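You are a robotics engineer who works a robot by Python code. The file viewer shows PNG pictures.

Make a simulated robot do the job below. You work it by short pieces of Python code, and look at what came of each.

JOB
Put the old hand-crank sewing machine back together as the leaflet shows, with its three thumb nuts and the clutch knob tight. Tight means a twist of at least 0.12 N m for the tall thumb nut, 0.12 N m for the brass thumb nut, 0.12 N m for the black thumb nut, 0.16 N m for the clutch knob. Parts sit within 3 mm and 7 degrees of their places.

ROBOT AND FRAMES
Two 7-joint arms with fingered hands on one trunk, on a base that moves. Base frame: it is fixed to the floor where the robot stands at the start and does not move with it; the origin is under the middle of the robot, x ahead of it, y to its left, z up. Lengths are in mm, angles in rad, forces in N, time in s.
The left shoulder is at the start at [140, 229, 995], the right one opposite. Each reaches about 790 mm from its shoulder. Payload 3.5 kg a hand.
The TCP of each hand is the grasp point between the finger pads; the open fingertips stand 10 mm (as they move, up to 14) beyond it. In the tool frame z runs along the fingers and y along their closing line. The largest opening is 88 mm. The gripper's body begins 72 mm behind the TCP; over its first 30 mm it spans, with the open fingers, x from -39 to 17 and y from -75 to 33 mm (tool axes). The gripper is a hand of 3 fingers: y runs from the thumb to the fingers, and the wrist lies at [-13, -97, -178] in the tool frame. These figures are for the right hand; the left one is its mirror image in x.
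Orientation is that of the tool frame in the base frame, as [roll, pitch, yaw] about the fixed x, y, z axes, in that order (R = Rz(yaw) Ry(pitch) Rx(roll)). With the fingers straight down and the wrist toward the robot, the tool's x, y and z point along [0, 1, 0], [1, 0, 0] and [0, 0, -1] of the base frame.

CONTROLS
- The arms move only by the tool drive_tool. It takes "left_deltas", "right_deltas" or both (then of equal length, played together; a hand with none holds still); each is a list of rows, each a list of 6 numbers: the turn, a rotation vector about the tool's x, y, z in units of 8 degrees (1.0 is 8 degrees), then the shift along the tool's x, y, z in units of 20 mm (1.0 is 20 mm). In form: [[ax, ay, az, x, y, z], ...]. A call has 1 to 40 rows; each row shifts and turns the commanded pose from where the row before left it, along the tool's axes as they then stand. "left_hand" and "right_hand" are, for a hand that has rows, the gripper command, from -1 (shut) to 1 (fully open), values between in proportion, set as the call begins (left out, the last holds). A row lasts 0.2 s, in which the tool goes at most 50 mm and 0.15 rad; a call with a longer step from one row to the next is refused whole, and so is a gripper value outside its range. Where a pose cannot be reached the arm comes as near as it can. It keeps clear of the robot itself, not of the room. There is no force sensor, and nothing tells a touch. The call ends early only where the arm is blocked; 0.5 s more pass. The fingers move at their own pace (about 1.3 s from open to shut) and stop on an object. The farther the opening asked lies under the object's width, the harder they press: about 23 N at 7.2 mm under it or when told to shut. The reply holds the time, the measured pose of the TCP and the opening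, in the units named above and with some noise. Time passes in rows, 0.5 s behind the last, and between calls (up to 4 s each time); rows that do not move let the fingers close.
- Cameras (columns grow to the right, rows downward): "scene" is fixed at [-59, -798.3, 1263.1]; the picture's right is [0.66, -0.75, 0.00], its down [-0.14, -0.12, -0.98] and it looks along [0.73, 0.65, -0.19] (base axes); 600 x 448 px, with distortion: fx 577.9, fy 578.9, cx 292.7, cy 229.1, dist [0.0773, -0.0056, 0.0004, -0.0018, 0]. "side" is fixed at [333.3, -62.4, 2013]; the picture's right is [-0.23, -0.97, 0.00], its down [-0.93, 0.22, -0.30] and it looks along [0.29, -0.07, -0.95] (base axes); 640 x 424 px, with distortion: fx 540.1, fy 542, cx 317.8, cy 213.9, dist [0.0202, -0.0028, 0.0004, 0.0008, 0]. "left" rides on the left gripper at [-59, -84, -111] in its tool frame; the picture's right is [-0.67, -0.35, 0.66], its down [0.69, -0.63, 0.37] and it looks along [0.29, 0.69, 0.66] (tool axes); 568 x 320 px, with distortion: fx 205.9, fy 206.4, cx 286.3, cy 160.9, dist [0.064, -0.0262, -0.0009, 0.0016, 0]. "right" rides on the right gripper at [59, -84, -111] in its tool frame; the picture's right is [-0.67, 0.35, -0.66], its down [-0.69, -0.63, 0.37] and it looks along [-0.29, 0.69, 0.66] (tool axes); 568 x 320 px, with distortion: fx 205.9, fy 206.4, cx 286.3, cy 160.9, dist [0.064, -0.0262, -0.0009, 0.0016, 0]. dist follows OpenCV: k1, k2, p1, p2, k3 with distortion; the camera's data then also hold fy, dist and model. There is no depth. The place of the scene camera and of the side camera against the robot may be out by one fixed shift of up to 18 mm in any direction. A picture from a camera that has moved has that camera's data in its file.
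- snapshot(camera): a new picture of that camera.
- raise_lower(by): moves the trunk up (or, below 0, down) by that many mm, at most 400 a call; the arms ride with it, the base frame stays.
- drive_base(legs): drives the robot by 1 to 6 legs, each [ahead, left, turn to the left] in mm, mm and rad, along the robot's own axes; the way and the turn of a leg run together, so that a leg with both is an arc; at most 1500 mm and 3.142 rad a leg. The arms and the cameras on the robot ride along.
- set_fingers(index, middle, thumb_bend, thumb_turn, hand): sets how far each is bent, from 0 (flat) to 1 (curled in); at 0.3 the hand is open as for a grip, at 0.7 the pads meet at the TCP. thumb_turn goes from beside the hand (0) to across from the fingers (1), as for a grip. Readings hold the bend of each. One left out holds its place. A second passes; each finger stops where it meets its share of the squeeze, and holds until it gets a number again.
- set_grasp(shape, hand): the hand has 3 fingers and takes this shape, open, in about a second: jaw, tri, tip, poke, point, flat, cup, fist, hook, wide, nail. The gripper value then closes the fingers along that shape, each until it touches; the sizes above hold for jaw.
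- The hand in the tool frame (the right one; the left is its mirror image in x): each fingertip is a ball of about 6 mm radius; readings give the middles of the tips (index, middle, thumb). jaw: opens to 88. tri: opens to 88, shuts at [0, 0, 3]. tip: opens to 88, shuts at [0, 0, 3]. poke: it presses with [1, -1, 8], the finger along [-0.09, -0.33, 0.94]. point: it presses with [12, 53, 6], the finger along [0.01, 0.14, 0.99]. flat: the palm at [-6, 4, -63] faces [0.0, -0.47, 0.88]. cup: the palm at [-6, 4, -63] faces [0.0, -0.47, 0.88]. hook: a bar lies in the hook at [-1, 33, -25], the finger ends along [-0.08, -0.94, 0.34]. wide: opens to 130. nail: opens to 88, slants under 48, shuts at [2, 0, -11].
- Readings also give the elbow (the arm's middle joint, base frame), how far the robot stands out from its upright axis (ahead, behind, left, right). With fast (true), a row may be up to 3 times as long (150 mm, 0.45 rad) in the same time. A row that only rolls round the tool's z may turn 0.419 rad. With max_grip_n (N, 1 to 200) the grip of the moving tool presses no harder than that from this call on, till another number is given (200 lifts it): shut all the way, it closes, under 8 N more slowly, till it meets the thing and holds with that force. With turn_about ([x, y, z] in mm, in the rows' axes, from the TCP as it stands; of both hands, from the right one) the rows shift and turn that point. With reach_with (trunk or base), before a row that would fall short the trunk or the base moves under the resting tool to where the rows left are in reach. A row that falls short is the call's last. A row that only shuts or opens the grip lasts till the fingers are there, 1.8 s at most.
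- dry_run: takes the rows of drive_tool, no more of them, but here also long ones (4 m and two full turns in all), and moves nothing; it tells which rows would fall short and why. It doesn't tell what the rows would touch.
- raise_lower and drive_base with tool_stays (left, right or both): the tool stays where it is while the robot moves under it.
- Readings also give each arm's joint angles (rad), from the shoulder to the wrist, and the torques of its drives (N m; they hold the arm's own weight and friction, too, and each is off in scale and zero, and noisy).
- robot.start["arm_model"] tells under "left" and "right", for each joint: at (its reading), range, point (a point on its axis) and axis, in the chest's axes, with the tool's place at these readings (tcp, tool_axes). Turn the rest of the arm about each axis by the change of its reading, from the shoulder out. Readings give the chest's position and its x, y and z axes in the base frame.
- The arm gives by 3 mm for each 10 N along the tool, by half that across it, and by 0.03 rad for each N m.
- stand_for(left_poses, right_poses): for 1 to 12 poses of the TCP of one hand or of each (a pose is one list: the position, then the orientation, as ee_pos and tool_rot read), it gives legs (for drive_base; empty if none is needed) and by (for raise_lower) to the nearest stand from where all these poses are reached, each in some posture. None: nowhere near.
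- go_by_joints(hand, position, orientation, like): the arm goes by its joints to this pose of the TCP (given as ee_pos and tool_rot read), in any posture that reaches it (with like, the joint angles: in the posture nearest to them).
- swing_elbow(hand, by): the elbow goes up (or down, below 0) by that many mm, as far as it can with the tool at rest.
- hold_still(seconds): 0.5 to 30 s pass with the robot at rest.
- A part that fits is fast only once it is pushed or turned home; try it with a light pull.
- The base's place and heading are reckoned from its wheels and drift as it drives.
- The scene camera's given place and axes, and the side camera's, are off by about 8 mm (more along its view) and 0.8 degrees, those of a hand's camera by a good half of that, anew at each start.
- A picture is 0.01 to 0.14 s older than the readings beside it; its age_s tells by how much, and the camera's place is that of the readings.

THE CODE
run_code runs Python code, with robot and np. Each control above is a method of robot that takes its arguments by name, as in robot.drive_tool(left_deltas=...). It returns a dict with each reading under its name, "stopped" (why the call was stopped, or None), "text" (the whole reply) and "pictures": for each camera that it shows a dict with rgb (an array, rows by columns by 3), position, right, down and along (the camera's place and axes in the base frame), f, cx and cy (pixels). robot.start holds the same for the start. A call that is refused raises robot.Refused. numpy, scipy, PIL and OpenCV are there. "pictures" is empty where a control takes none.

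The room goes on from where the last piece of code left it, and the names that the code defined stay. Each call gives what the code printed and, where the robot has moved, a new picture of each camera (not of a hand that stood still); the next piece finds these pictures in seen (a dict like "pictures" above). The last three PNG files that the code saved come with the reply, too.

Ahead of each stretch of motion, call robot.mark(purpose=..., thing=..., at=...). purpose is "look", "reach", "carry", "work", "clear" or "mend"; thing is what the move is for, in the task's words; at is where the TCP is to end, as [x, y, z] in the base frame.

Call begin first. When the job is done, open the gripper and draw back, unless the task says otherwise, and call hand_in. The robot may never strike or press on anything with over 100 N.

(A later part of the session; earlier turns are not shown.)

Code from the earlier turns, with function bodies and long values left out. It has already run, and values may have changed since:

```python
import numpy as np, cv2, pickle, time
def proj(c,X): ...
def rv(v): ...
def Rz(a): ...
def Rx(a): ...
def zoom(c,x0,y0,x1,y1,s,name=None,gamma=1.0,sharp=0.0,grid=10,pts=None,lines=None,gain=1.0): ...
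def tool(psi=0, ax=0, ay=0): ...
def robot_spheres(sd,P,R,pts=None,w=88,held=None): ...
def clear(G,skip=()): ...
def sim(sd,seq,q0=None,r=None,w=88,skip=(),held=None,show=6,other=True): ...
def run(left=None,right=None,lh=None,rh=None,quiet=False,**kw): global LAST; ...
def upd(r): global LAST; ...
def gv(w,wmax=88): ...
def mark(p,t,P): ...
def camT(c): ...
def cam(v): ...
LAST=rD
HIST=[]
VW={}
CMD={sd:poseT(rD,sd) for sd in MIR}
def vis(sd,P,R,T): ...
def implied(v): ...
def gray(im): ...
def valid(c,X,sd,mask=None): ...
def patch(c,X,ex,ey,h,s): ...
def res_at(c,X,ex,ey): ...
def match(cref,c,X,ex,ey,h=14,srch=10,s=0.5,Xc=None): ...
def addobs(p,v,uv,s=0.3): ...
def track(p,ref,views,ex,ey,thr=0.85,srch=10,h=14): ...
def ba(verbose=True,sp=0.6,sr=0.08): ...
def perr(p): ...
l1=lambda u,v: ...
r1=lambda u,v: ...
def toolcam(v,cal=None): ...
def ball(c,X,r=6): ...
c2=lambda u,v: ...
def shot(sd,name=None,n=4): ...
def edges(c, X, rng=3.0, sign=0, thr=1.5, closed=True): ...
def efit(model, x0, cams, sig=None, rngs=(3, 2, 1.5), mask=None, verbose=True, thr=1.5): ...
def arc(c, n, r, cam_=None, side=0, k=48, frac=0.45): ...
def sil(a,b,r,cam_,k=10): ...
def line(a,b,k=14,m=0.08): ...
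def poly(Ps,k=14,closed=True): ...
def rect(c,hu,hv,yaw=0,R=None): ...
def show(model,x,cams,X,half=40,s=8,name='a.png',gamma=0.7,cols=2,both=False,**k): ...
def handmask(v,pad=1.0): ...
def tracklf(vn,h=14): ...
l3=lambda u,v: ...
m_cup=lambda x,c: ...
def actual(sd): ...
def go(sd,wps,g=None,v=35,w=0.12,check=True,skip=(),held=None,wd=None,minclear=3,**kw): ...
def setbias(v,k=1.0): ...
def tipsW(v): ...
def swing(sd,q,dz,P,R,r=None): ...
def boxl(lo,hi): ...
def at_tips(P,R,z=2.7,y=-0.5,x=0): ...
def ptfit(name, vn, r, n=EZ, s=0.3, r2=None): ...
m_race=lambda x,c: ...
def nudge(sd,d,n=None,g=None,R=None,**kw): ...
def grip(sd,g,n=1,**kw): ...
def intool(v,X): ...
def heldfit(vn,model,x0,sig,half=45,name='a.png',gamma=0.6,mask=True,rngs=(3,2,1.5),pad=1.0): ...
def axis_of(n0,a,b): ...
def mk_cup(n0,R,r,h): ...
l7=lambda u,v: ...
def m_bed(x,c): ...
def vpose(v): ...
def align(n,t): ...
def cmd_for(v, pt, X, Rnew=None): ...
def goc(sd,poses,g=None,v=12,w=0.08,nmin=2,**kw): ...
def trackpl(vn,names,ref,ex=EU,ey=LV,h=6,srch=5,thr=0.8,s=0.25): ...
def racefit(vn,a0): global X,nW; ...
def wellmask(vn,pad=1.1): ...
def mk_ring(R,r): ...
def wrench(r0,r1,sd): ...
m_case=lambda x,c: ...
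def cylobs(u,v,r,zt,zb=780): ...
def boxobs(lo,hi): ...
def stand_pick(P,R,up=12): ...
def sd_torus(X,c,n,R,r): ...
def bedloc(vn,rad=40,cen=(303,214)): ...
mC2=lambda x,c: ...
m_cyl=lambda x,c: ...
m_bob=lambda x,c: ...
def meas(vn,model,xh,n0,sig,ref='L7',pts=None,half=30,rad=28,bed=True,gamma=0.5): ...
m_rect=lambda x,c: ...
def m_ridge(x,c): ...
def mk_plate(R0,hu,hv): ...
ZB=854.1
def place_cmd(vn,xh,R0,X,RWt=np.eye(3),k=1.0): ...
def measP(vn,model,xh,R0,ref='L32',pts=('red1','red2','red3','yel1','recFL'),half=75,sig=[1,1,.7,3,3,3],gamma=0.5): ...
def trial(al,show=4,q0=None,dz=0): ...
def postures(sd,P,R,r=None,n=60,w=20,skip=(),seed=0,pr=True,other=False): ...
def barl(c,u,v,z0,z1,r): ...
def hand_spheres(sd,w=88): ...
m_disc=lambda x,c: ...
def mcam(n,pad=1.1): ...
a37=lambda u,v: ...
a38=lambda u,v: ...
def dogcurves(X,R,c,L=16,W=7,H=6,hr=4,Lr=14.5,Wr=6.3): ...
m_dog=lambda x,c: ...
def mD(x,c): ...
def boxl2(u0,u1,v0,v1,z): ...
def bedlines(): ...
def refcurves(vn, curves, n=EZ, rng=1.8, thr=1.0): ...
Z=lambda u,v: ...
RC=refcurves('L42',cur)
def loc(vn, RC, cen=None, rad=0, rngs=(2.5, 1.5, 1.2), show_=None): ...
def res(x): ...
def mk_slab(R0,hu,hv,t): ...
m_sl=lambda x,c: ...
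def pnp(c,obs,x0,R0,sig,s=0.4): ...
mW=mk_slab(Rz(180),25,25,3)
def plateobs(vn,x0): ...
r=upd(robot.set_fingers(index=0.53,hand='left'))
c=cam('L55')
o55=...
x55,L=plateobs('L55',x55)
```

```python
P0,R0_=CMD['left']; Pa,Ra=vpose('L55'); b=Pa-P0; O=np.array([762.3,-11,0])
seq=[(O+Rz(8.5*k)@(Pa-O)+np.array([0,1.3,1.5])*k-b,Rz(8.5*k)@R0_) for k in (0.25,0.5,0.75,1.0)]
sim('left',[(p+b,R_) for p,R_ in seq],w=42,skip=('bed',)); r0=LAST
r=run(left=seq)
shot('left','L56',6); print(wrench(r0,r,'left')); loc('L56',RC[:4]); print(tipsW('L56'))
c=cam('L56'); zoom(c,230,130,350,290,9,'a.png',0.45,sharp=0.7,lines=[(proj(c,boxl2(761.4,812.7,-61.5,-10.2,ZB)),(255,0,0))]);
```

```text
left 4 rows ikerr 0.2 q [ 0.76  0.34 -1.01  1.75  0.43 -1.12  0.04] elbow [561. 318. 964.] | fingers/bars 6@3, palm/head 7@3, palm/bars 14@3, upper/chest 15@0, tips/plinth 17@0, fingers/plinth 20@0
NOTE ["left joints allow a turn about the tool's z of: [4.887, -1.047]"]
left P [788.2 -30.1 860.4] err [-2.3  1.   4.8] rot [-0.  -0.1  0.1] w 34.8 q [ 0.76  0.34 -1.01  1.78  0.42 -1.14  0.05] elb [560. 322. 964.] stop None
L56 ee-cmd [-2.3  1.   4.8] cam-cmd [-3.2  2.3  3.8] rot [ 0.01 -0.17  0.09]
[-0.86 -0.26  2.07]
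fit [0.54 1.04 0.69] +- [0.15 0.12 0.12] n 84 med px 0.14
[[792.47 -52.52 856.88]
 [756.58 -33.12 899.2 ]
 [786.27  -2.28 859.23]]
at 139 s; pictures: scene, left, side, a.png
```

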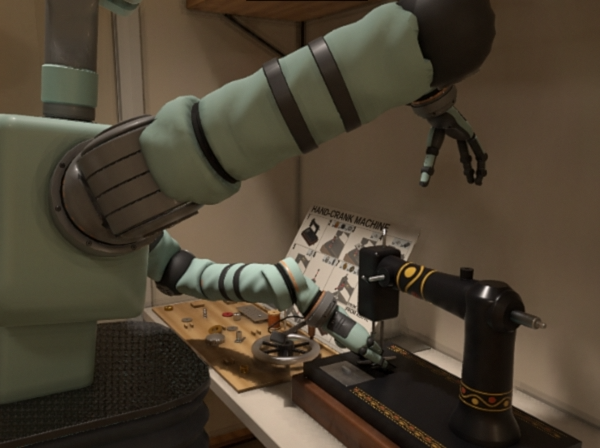

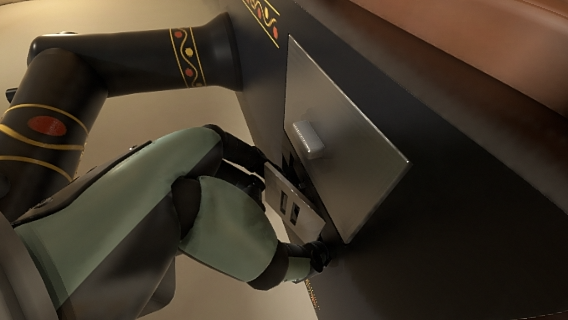

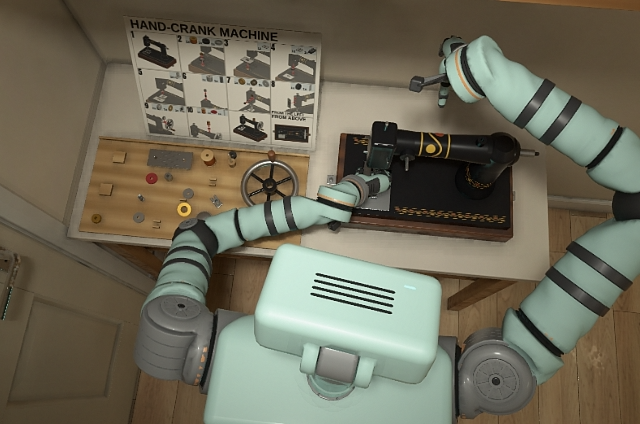

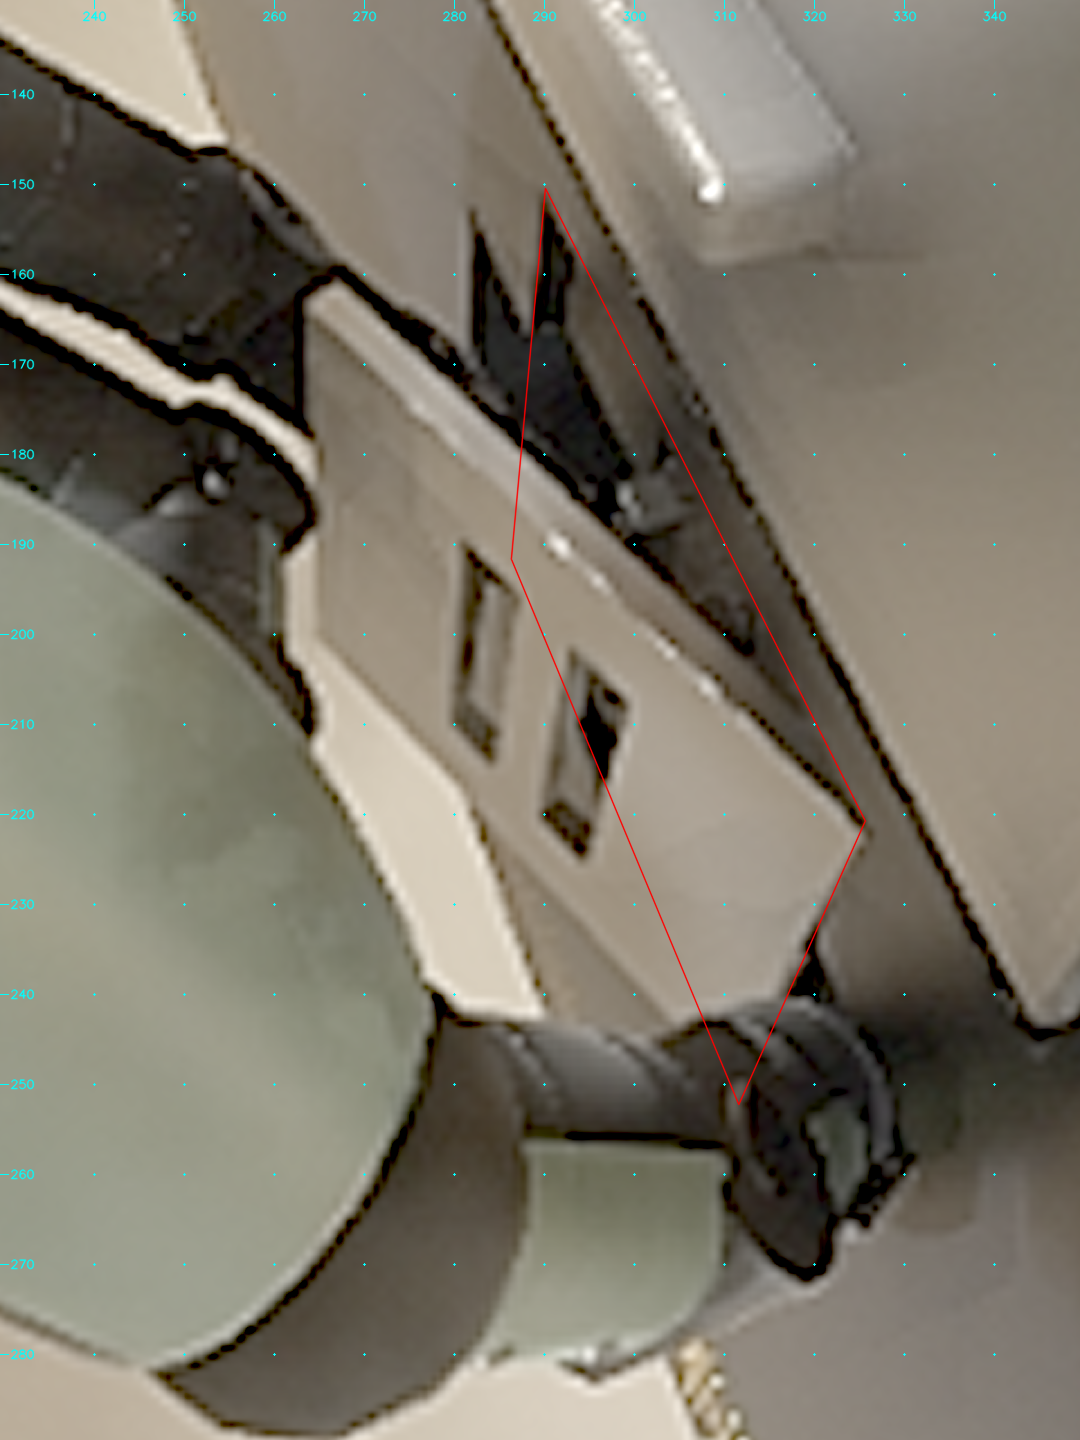

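```python
o56=[((25,-25,0),(326.0,221.5)),((25,25,0),(263.3,162.3)),((-25,25,0),(264.7,200.7)),((-14.6,2.38,0),(284.8,215.0)),((14.6,7.9,0),(281.0,189.0)),((14.6,2.38,0),(287.3,195.5)),((-14.6,7.9,0),(279.5,210.0)),((-14.6,-7.9,0),(294.7,225.5)),((14.6,-7.9,0),(299.7,207.7)),((14.6,-2.38,0),(292.8,201.0)),((-14.6,-2.38,0),(289.5,220.5))]
x56=pnp(cam('L56'),o56,[787,-34,864,-22,0,0],Rz(180),[3,3,3,20,10,10])
x56,L=plateobs('L56',x56)
print(LAST['left_fingertips'],LAST['left_bend'])
```

```text
pnp [785.37 -33.51 864.26 -23.52   0.35  -2.11] +- [0.69 0.35 0.19 0.41 0.33 0.3 ] rms px 0.23
fit [785.74 -33.7  864.27 -23.1    0.3   -2.19] +- [1.27 0.56 0.31 0.84 0.43 0.63] n 79 med px 0.07
[[761.6, -10.9, 851.6], [811.6, -12.9, 851.8], [759.8, -56.9, 871.3], [809.8, -58.8, 871.4]]
[[-0.2, 22.5, 3.3], [7.2, -1.4, -49.9], [2.3, -28.1, 2.0]] [0.55, 1.0, 0.5, 1.0]
at 139 s; pictures: none, as the robot has not moved
```

```python
r=nudge('left',[2.2,0,2.0],2)
r=upd(robot.set_fingers(index=0.46,hand='left'))
print(r['left_fingertips'],r['left_bend'],r['left_width'])
shot('left','L57',6); loc('L57',RC[:4]); print(tipsW('L57'))
c=cam('L57'); zoom(c,230,130,350,290,9,'a.png',0.45,sharp=0.7,lines=[(proj(c,boxl2(761.4,812.7,-61.5,-10.2,ZB)),(255,0,0))]);
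```

```text
NOTE ["left joints allow a turn about the tool's z of: [4.887, -1.047]"]
left P [791.  -30.7 860.7] err [-1.7  0.5  3.1] rot [0.1 0.  0.1] w 37.8 q [ 0.77  0.34 -1.01  1.77  0.43 -1.14  0.04] elb [562. 319. 967.] stop None
[[-1.2, 30.1, 1.2], [7.2, -1.4, -49.9], [2.3, -28.1, 2.0]] [0.5, 1.0, 0.5, 1.0] 41.3
L57 ee-cmd [-0.3  2.7  4.7] cam-cmd [0.2 4.1 3.7] rot [-0.1  -0.25  0.38]
fit [1.11 1.07 0.22] +- [0.12 0.1  0.12] n 84 med px 0.12
[[795.82 -58.65 860.13]
 [760.86 -31.52 901.55]
 [790.44  -0.61 861.55]]
at 141 s; pictures: scene, left, side, a.png
```

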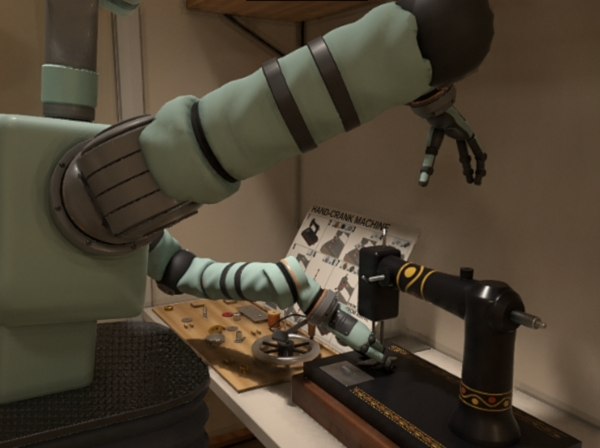

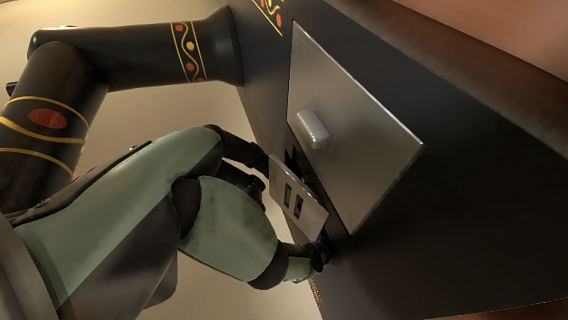

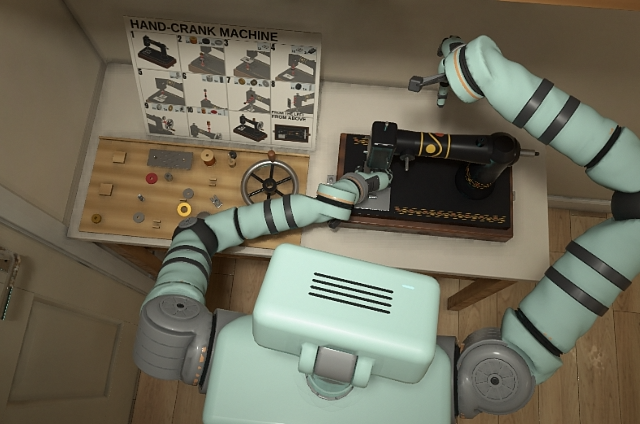

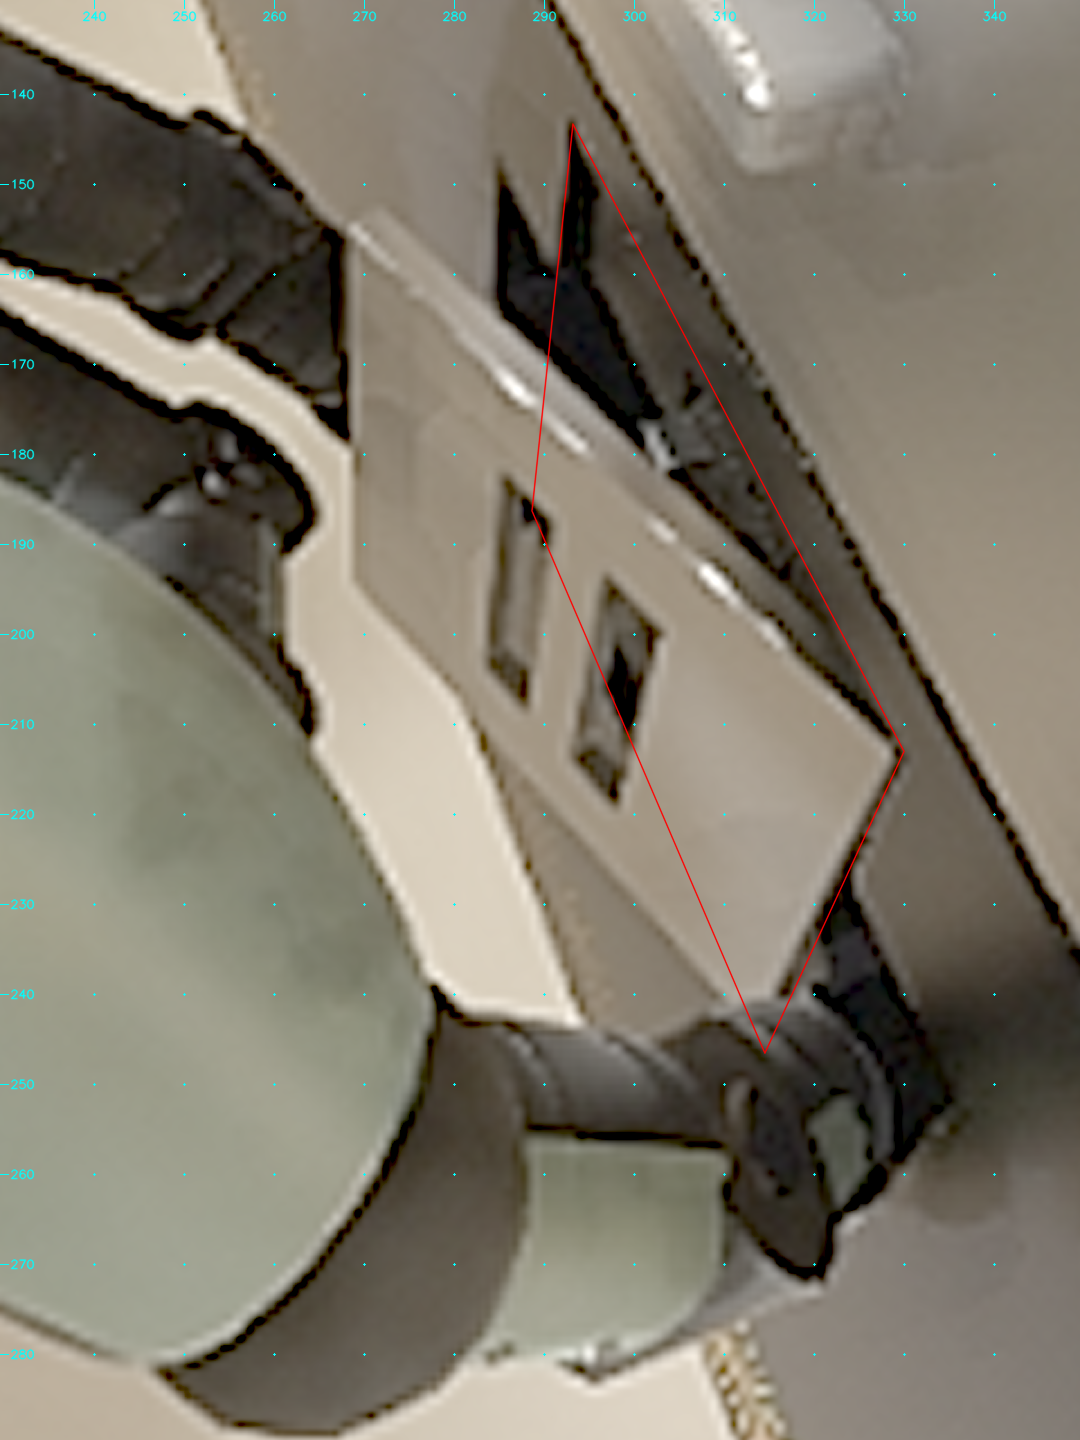

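```python
x57,L=plateobs('L57',x56)
zoom(cam('L57'),240,140,340,260,9,'a.png',0.45,lines=L);
print(wrench(HIST[-2],HIST[-1],'left'))
P,R=vpose('L57'); print(sorted([(round(v,1),k) for k,v in clear(robot_spheres('left',P,R,None,45)).items()])[:5])
```

```text
fit [786.54 -34.34 863.43 -21.76   0.42  -0.99] +- [1.17 0.55 0.35 0.52 0.4  0.6 ] n 96 med px 0.08
[[761.9, -11.8, 851.5], [811.9, -12.7, 851.3], [761.1, -58.2, 870.0], [811.1, -59.1, 869.8]]
[4.9  3.53 3.37]
[(-1.2, ('tips', 'bed')), (2.0, ('fingers', 'bars')), (2.3, ('fingers', 'bed')), (3.4, ('palm', 'head')), (10.6, ('palm', 'bars'))]
at 141 s; pictures: a.png
```

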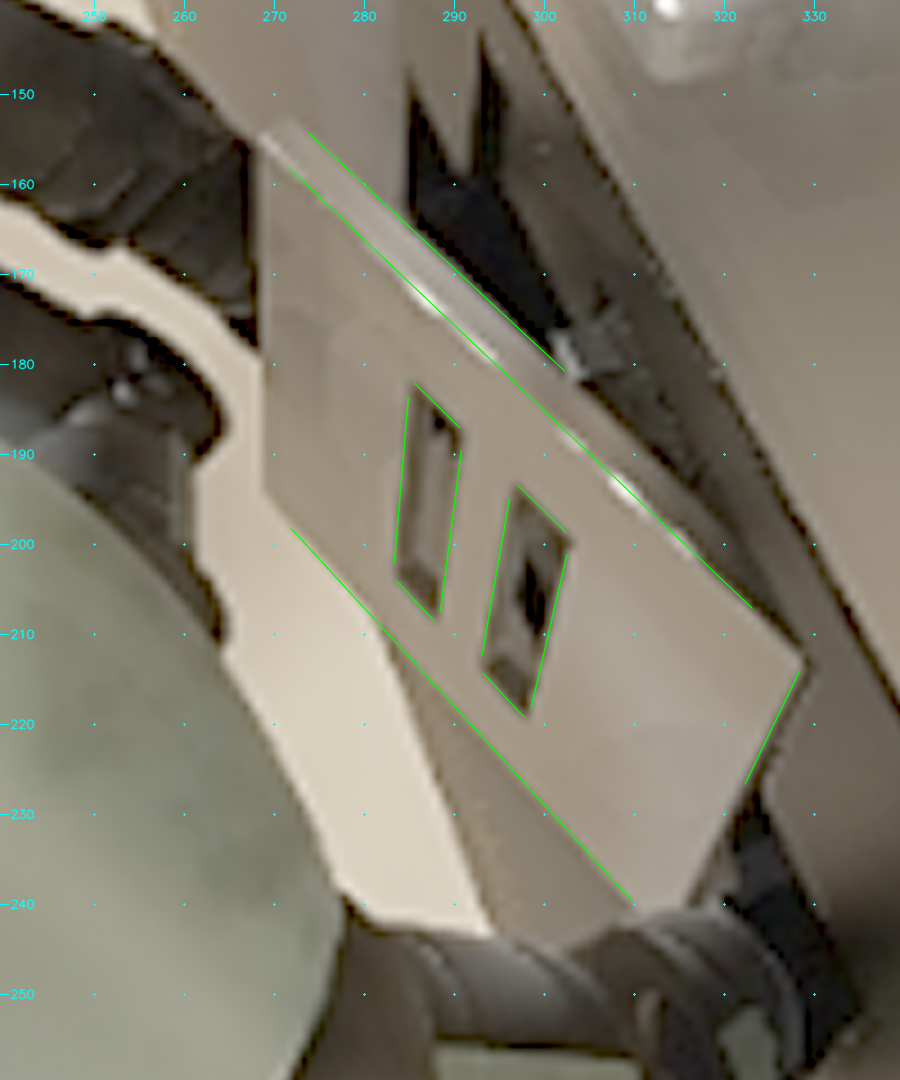

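```python
P0,R0_=CMD['left']; b=np.array([-1.5,1.0,3.5]); Pa=P0+b; O=np.array([0,-30,900.])
seq=[(O+Rx(-6*k)@(Pa-O)-b,Rx(-6*k)@R0_) for k in (0.33,0.67,1.0)]
sim('left',[(p+b,R_) for p,R_ in seq],w=50,skip=('bed',))
r=run(left=seq)
r=upd(robot.set_fingers(index=0.39,hand='left'))
print(r['left_fingertips'],r['left_bend'],r['left_width'])
shot('left','L58',6); loc('L58',RC[:4]); print(tipsW('L58'))
c=cam('L58'); zoom(c,230,120,350,280,9,'a.png',0.45,sharp=0.7,lines=[(proj(c,boxl2(761.4,812.7,-61.5,-10.2,ZB)),(255,0,0))]);
```

```text
left 3 rows ikerr 0.2 q [ 0.73  0.35 -0.99  1.75  0.38 -1.    0.05] elbow [554. 325. 960.] | fingers/bars 2@2, palm/head 4@0, palm/bars 11@0, fingers/head 17@2, upper/chest 17@0, tips/plinth 17@2
NOTE ["left joints allow a turn about the tool's z of: [4.887, -0.873]"]
left P [789.4 -35.3 862.1] err [-3.2 -0.1  4.3] rot [ 0.1 -0.2  0.2] w 46.0 q [ 0.73  0.35 -0.99  1.77  0.36 -1.02  0.06] elb [551. 325. 958.] stop None
[[-6.8, 41.7, 3.2], [7.2, -1.4, -49.9], [1.5, -28.1, 2.0]] [0.37, 1.0, 0.48, 1.0] 55.0
L58 ee-cmd [-1.4  0.   4.1] cam-cmd [-0.6  0.6  2.5] rot [-0.17 -0.22  0.26]
fit [ 1.38 -0.23 -0.34] +- [0.13 0.11 0.11] n 84 med px 0.09
[[793.75 -76.84 859.13]
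 [759.67 -33.02 901.46]
 [788.79  -6.72 857.87]]
at 143 s; pictures: scene, left, side, a.png
```

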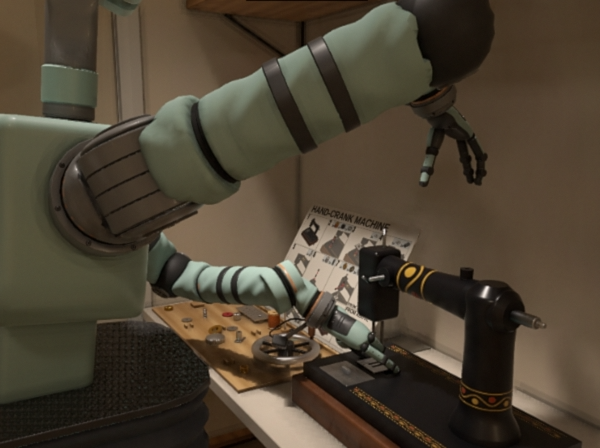

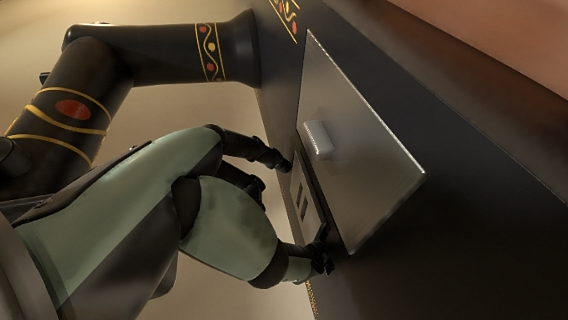

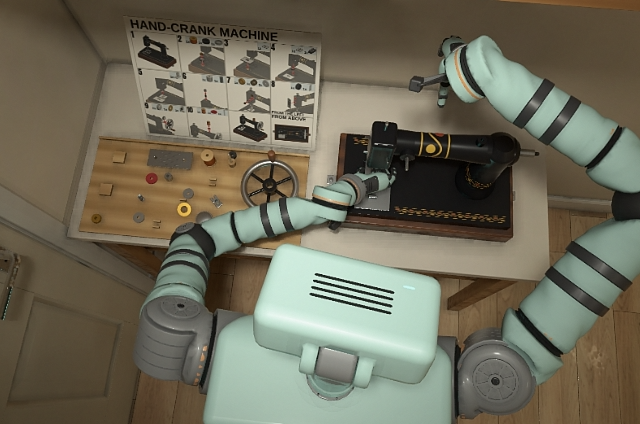

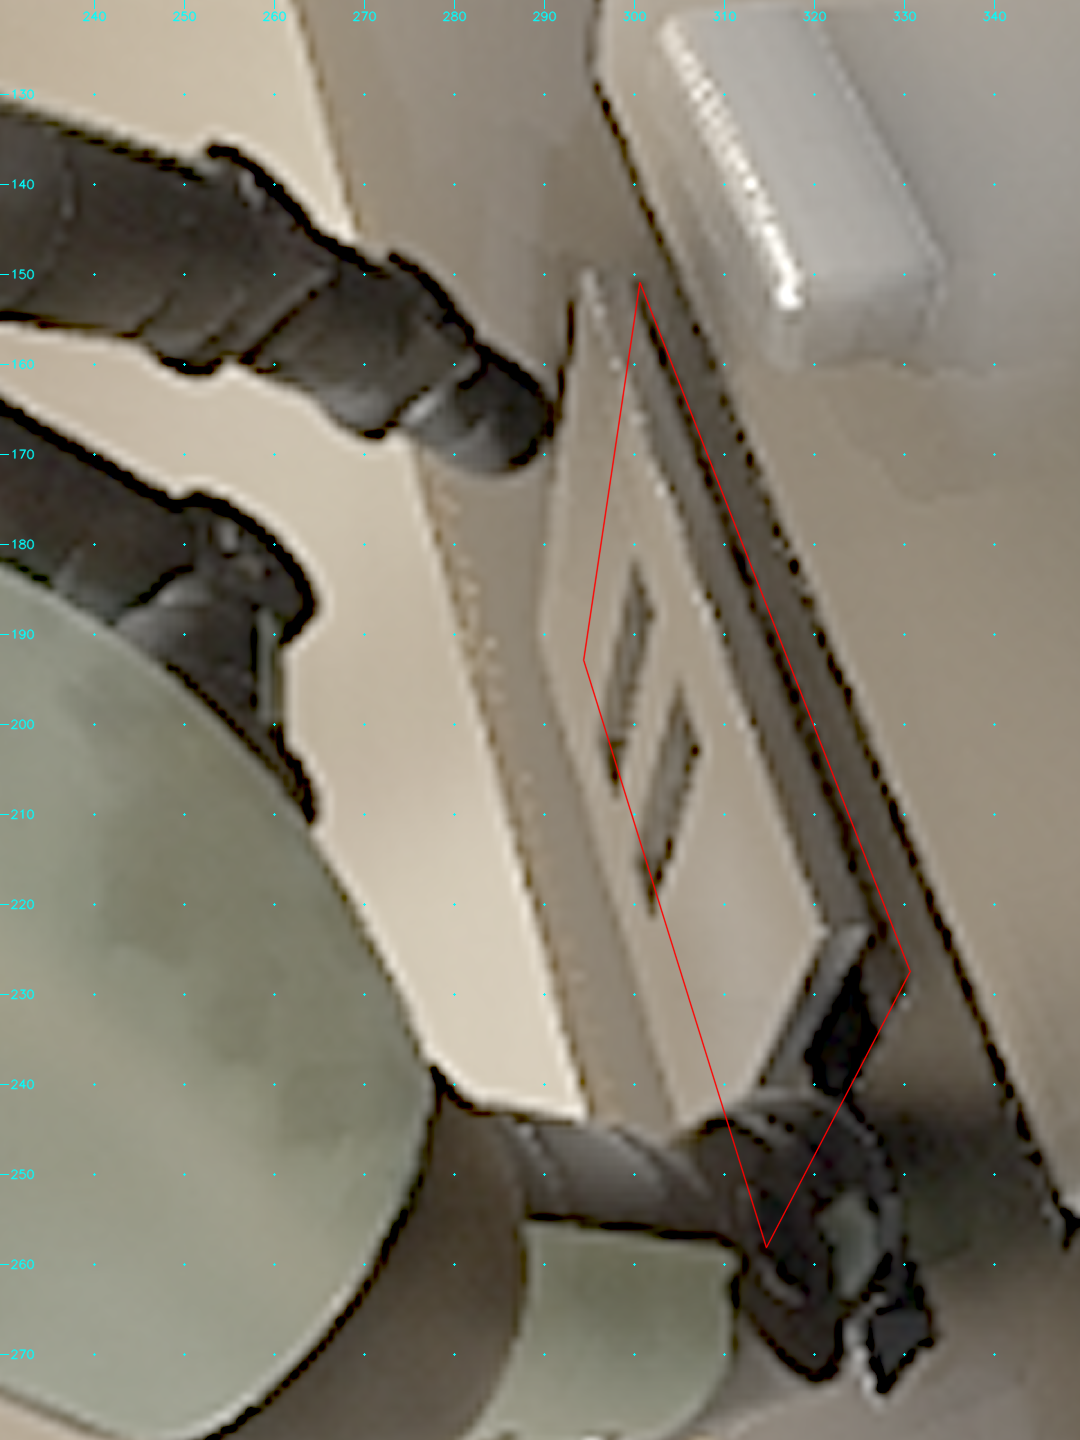

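```python
o58=[((25,-25,0),(321.3,223.5)),((25,-25,-3),(326.7,222.3)),((25,25,0),(294.2,149.0)),((-25,25,0),(289.2,191.0)),((-14.6,2.38,0),(298.0,208.3)),((14.6,7.9,0),(300.0,181.0)),((14.6,2.38,0),(302.3,187.5)),((-14.6,7.9,0),(295.8,202.5)),((-14.6,-7.9,0),(302.2,221.8)),((14.6,-7.9,0),(307.6,202.5)),((14.6,-2.38,0),(304.9,194.7)),((-14.6,-2.38,0),(300.0,215.3))]
x58=pnp(cam('L58'),o58,[787,-39,858,0,0,0],Rz(180),[3,3,3,5,5,10])
x58=pnp(cam('L58'),o58,[787,-39,858,0,0,0],Rz(180),[3,3,3,.2,.2,10])
c=cam('L58'); zoom(c,270,135,340,270,9,'a.png',0.45,lines=[proj(c,l) for l in mW(x58,c)]);
```

```text
pnp [786.63 -38.76 857.81  -0.29   0.04  -1.05] +- [0.99 0.51 0.27 0.36 0.3  0.34] rms px 0.37
pnp [786.37 -38.62 857.88  -0.08  -0.    -0.98] +- [0.81 0.43 0.24 0.19 0.16 0.31] rms px 0.38
at 143 s; pictures: a.png
```

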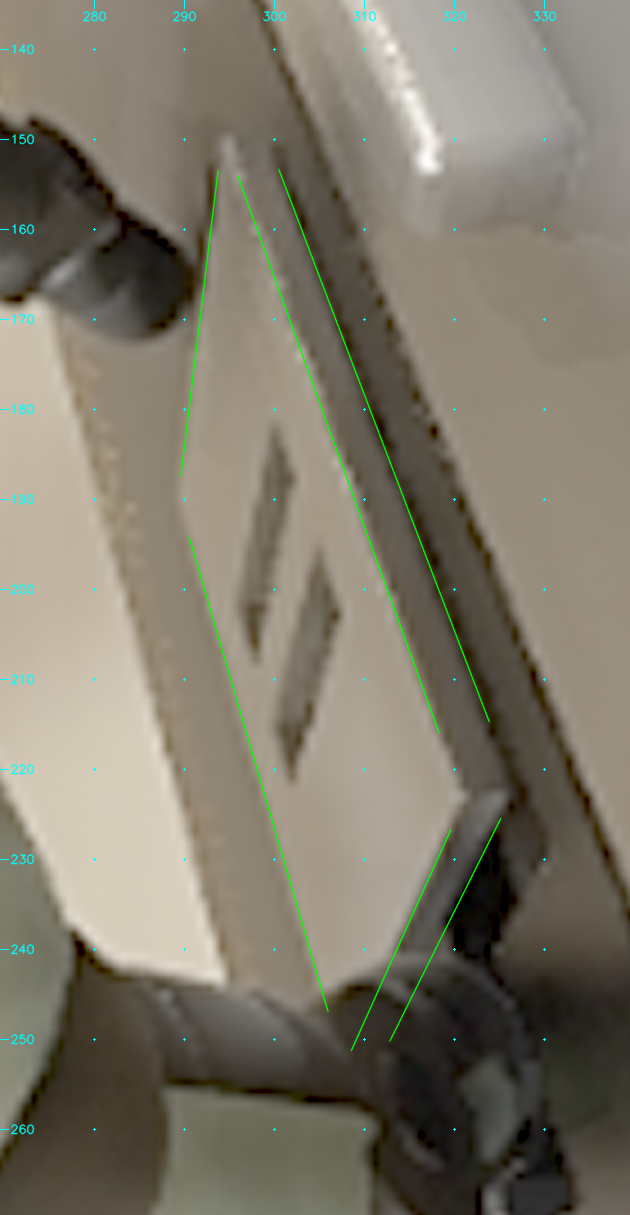

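```python
Rq=tool(-91,0,46)
pc=cmd_for('L58',[0,-0.5,3],[786.8,-38.6,860.6],Rq)
r=goc('left',[pc],g=gv(59),v=3,w=0.05,nmin=4)
shot('left','L59',6); loc('L59',RC[:4]); print(tipsW('L59'), r['left_fingertips'])
x59,L=plateobs('L59',x58)
c=cam('L59'); zoom(c,250,140,350,290,9,'a.png',0.45,sharp=0.7,lines=L);
```

```text
NOTE ["left joints allow a turn about the tool's z of: [4.887, -1.047]"]
left P [786.5 -38.3 864.8] err [-0.5  1.3  5.7] rot [-0.7 -0.2  0.2] w 60.5 q [ 0.84  0.42 -1.07  1.77  0.53 -0.98 -0.08] elb [579. 335. 986.] stop None
L59 ee-cmd [-0.5  1.3  5.7] cam-cmd [1.1 1.4 5.2] rot [-0.73 -0.23  0.2 ]
fit [1.33 0.45 0.83] +- [0.16 0.14 0.13] n 69 med px 0.07
[[784.89 -81.04 859.26]
 [755.12 -36.39 903.51]
 [788.5  -10.36 862.76]] [[-3.7, 42.3, 3.1], [7.2, -1.4, -49.9], [0.9, -28.4, 1.9]]
fit [786.36 -39.85 858.01  -0.    -0.15  -0.92] +- [1.35 0.89 0.47 0.44 0.31 0.82] n 117 med px 0.09
[[761.8, -14.5, 854.9], [811.8, -15.3, 855.1], [761.0, -64.4, 854.9], [811.0, -65.2, 855.1]]
at 145 s; pictures: scene, left, side, a.png
```

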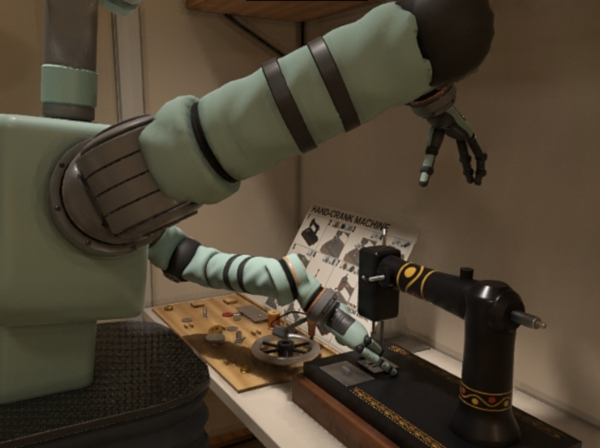

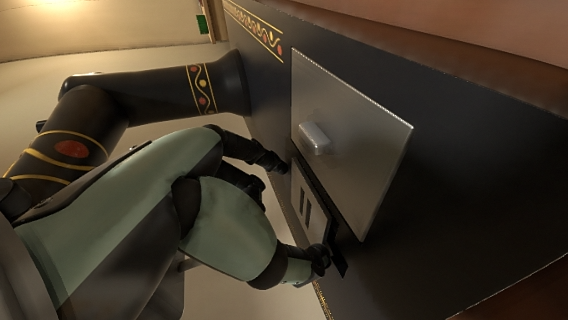

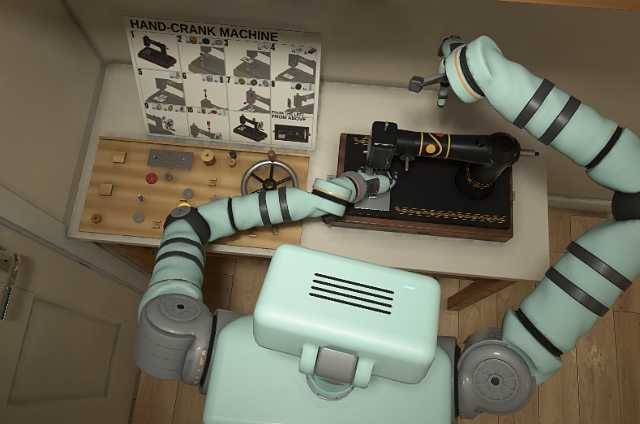

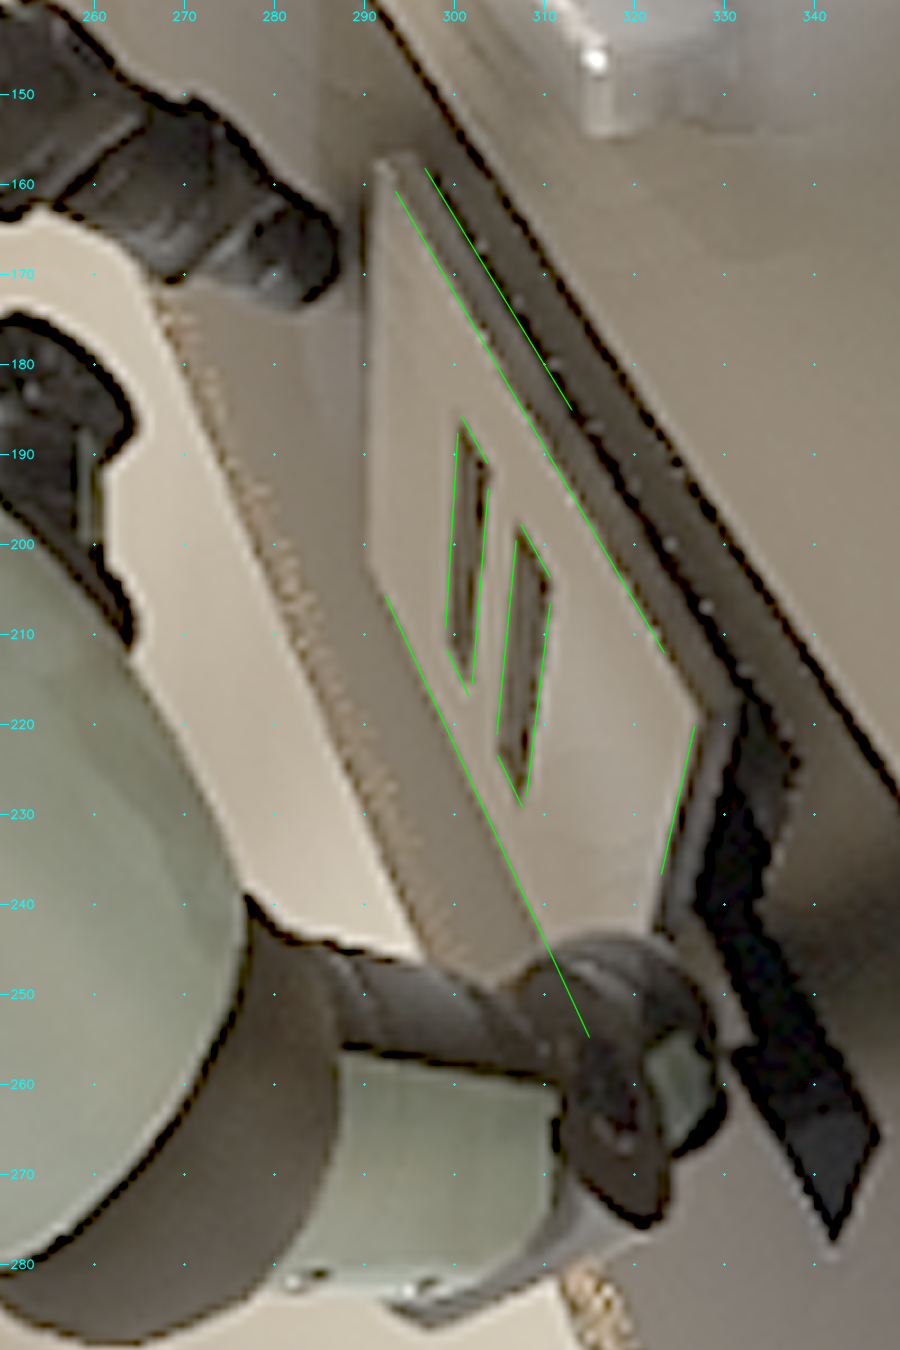

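```python
for n in ['L53','L54','L55','L56','L57','L58','L59']: print(n,wrench(VW['L52']['r'],VW[n]['r'],'left'),VW[n]['r']['left_bend'],VW[n]['r']['left_width'],VW[n]['r']['left_shape'])
print(LAST['text'])
```

```text
L53 [-0.24  1.1   4.05] [0.64, 1.0, 0.53, 1.0] 31.4 tip
L54 [0.37 3.34 3.12] [0.63, 1.0, 0.5, 1.0] 29.0 fingers
L55 [0.21 0.16 0.93] [0.53, 1.0, 0.5, 1.0] 38.0 fingers
L56 [-0.52 -0.2   2.89] [0.55, 1.0, 0.5, 1.0] 34.8 fingers
L57 [3.69 3.83 4.31] [0.5, 1.0, 0.5, 1.0] 41.3 fingers
L58 [ 1.51 -0.38  3.64] [0.37, 1.0, 0.48, 1.0] 55.0 fingers
L59 [ 2.44 -0.83  6.18] [0.36, 1.0, 0.46, 1.0] 60.5 tip
clock: 145.1
left_ee_pos: [731.2, -292.3, 864.8]
left_tool_rot: [3.128, -0.803, -0.34]
left_width: 60.5
left_shape: tip
left_bend: [0.36, 1.0, 0.46, 1.0]
left_fingertips: [[-3.7, 42.3, 3.1], [7.2, -1.4, -49.9], [0.9, -28.4, 1.9]]
left_joint angles: [0.836, 0.415, -1.07, 1.772, 0.529, -0.983, -0.079]
left_joint torques: [7.88, 1.34, 1.53, 1.97, 0.69, -0.16, -0.1]
left_elbow: [656.3, 128.6, 986.1]
right_ee_pos: [760.9, -388.1, 1173.6]
right_tool_rot: [-3.14, 0.001, 1.216]
right_width: 87.4
right_shape: jaw
right_bend: [0.3, 0.3, 0.3, 0.97]
right_fingertips: [[4.5, 49.2, 2.3], [-9.2, 50.0, 3.4], [0.0, -50.0, 1.3]]
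right_joint angles: [2.012, 1.1, -1.508, 1.747, -2.131, 1.503, -2.443]
right_joint torques: [13.79, 2.2, 6.31, -3.0, -0.39, -0.08, -0.17]
right_elbow: [427.2, -526.5, 1340.9]
left joints allow a turn about the tool's z of: [4.887, -1.047]
trunk travel left (down, up): [-262.0, 193.0]
robot x, y, heading: [296.7, -67.6, -0.354]
stands out: [612.0, 261.0, 365.0, 460.0]
chest position: [300.1, -65.0, 1186.2]
chest axes: [[0.9331, -0.345, -0.1017], [0.3468, 0.9379, 0.0], [0.0954, -0.0353, 0.9948]]
at 145 s; pictures: none, as the robot has not moved
```

```python
r=nudge('left',[-0.5,0,3.0],2,g=gv(63))
shot('left','L60',6); loc('L60',RC[:4]); print(tipsW('L60'), r['left_fingertips'],r['left_bend'],wrench(VW['L52']['r'],r,'left'))
x60,L=plateobs('L60',x59)
c=cam('L60'); zoom(c,250,140,350,290,9,'a.png',0.45,sharp=0.7,lines=L);
```

```text
NOTE ["left joints allow a turn about the tool's z of: [4.887, -1.047]"]
left P [785.8 -39.1 866.5] err [-0.7  0.5  4.4] rot [-0.7 -0.2  0.2] w 63.3 q [ 0.84  0.42 -1.07  1.78  0.54 -1.   -0.07] elb [576. 330. 983.] stop None
L60 ee-cmd [-0.7  0.5  4.4] cam-cmd [-1.5  0.7  5.7] rot [-0.61 -0.22  0.13]
fit [ 0.41  0.49 -0.21] +- [0.12 0.13 0.12] n 84 med px 0.08
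[[780.09 -85.56 858.89]
 [754.13 -37.21 907.16]
 [787.73  -8.54 866.17]] [[-9.1, 46.1, 3.2], [7.2, -1.4, -49.9], [0.8, -31.0, 2.2]] [0.34, 1.0, 0.44, 1.0] [1.09 0.45 6.6 ]
fit [786.57 -39.99 857.97  -0.02  -0.24  -1.01] +- [1.29 0.83 0.49 0.41 0.32 0.72] n 118 med px 0.08
[[762.0, -14.6, 854.9], [812.0, -15.4, 855.1], [761.1, -64.6, 854.9], [811.1, -65.4, 855.1]]
at 146 s; pictures: scene, left, side, a.png
```

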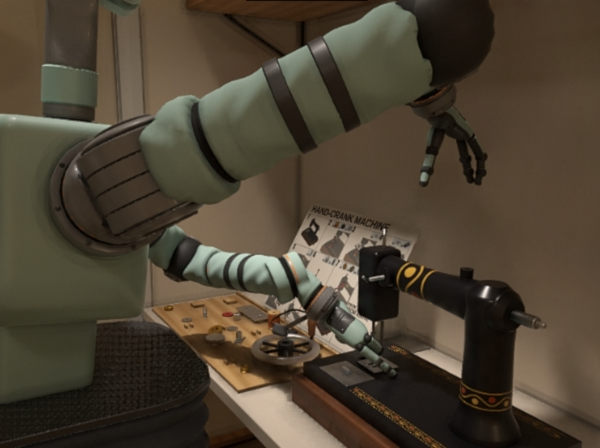

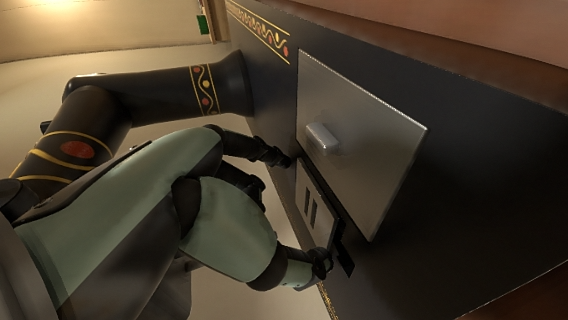

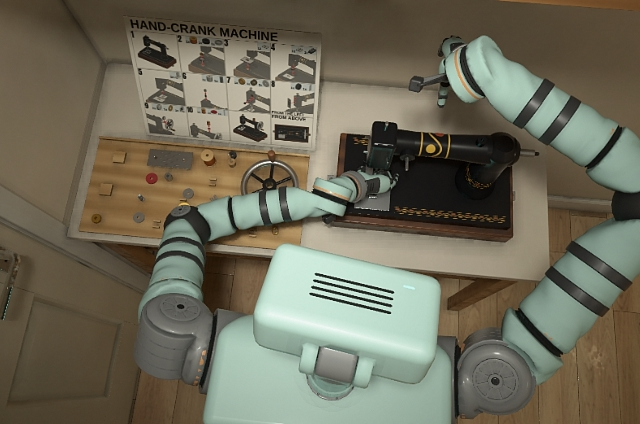

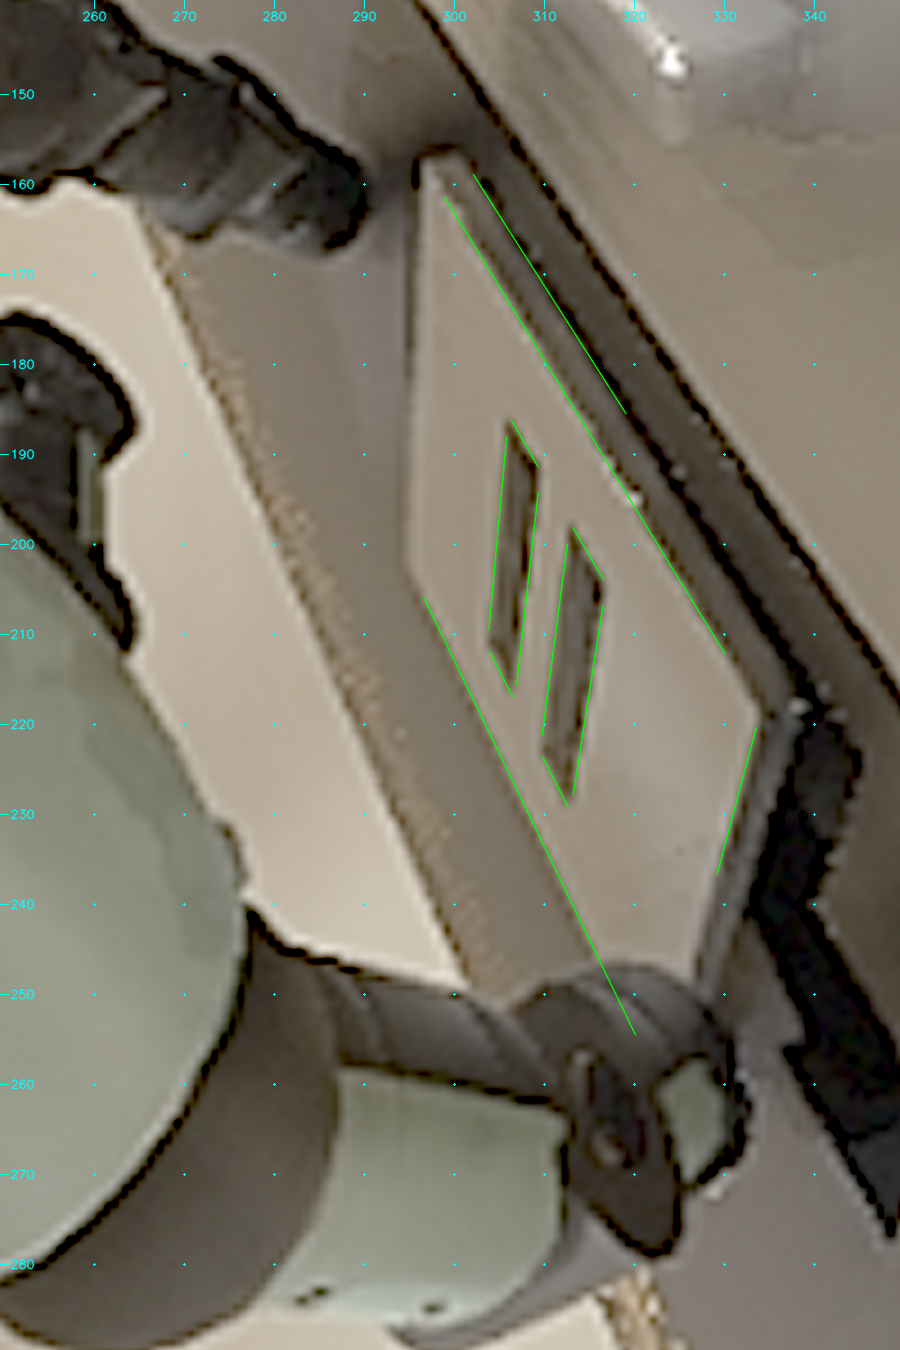

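```python
r=upd(robot.set_fingers(index=0.445,thumb_bend=0.44,hand='left'))
print(r['left_fingertips'],r['left_bend'],wrench(VW['L52']['r'],r,'left'))
shot('left','L61',6); loc('L61',RC[:4]); print(tipsW('L61'))
x61,L=plateobs('L61',x60)
c=cam('L61'); zoom(c,250,140,350,290,9,'a.png',0.45,sharp=0.7,lines=L);
```

```text
[[-4.5, 43.6, 3.7], [7.2, -1.4, -49.9], [2.3, -34.7, 1.8]] [0.35, 1.0, 0.42, 1.0] [ 0.17 -0.05  0.03]
L61 ee-cmd [-2.4 -0.4  3.5] cam-cmd [-1.7  0.8  2.8] rot [-0.08 -0.01  0.12]
fit [-0.34  0.19  0.21] +- [0.11 0.12 0.13] n 84 med px 0.06
[[783.42 -83.18 859.15]
 [754.03 -37.7  905.01]
 [788.32  -4.98 865.51]]
fit [786.78 -40.02 857.85  -0.14  -0.21  -1.02] +- [1.3  0.82 0.47 0.41 0.31 0.74] n 118 med px 0.08
[[762.2, -14.6, 854.7], [812.2, -15.5, 854.9], [761.4, -64.6, 854.8], [811.3, -65.5, 855.0]]
at 147 s; pictures: scene, side, a.png
```

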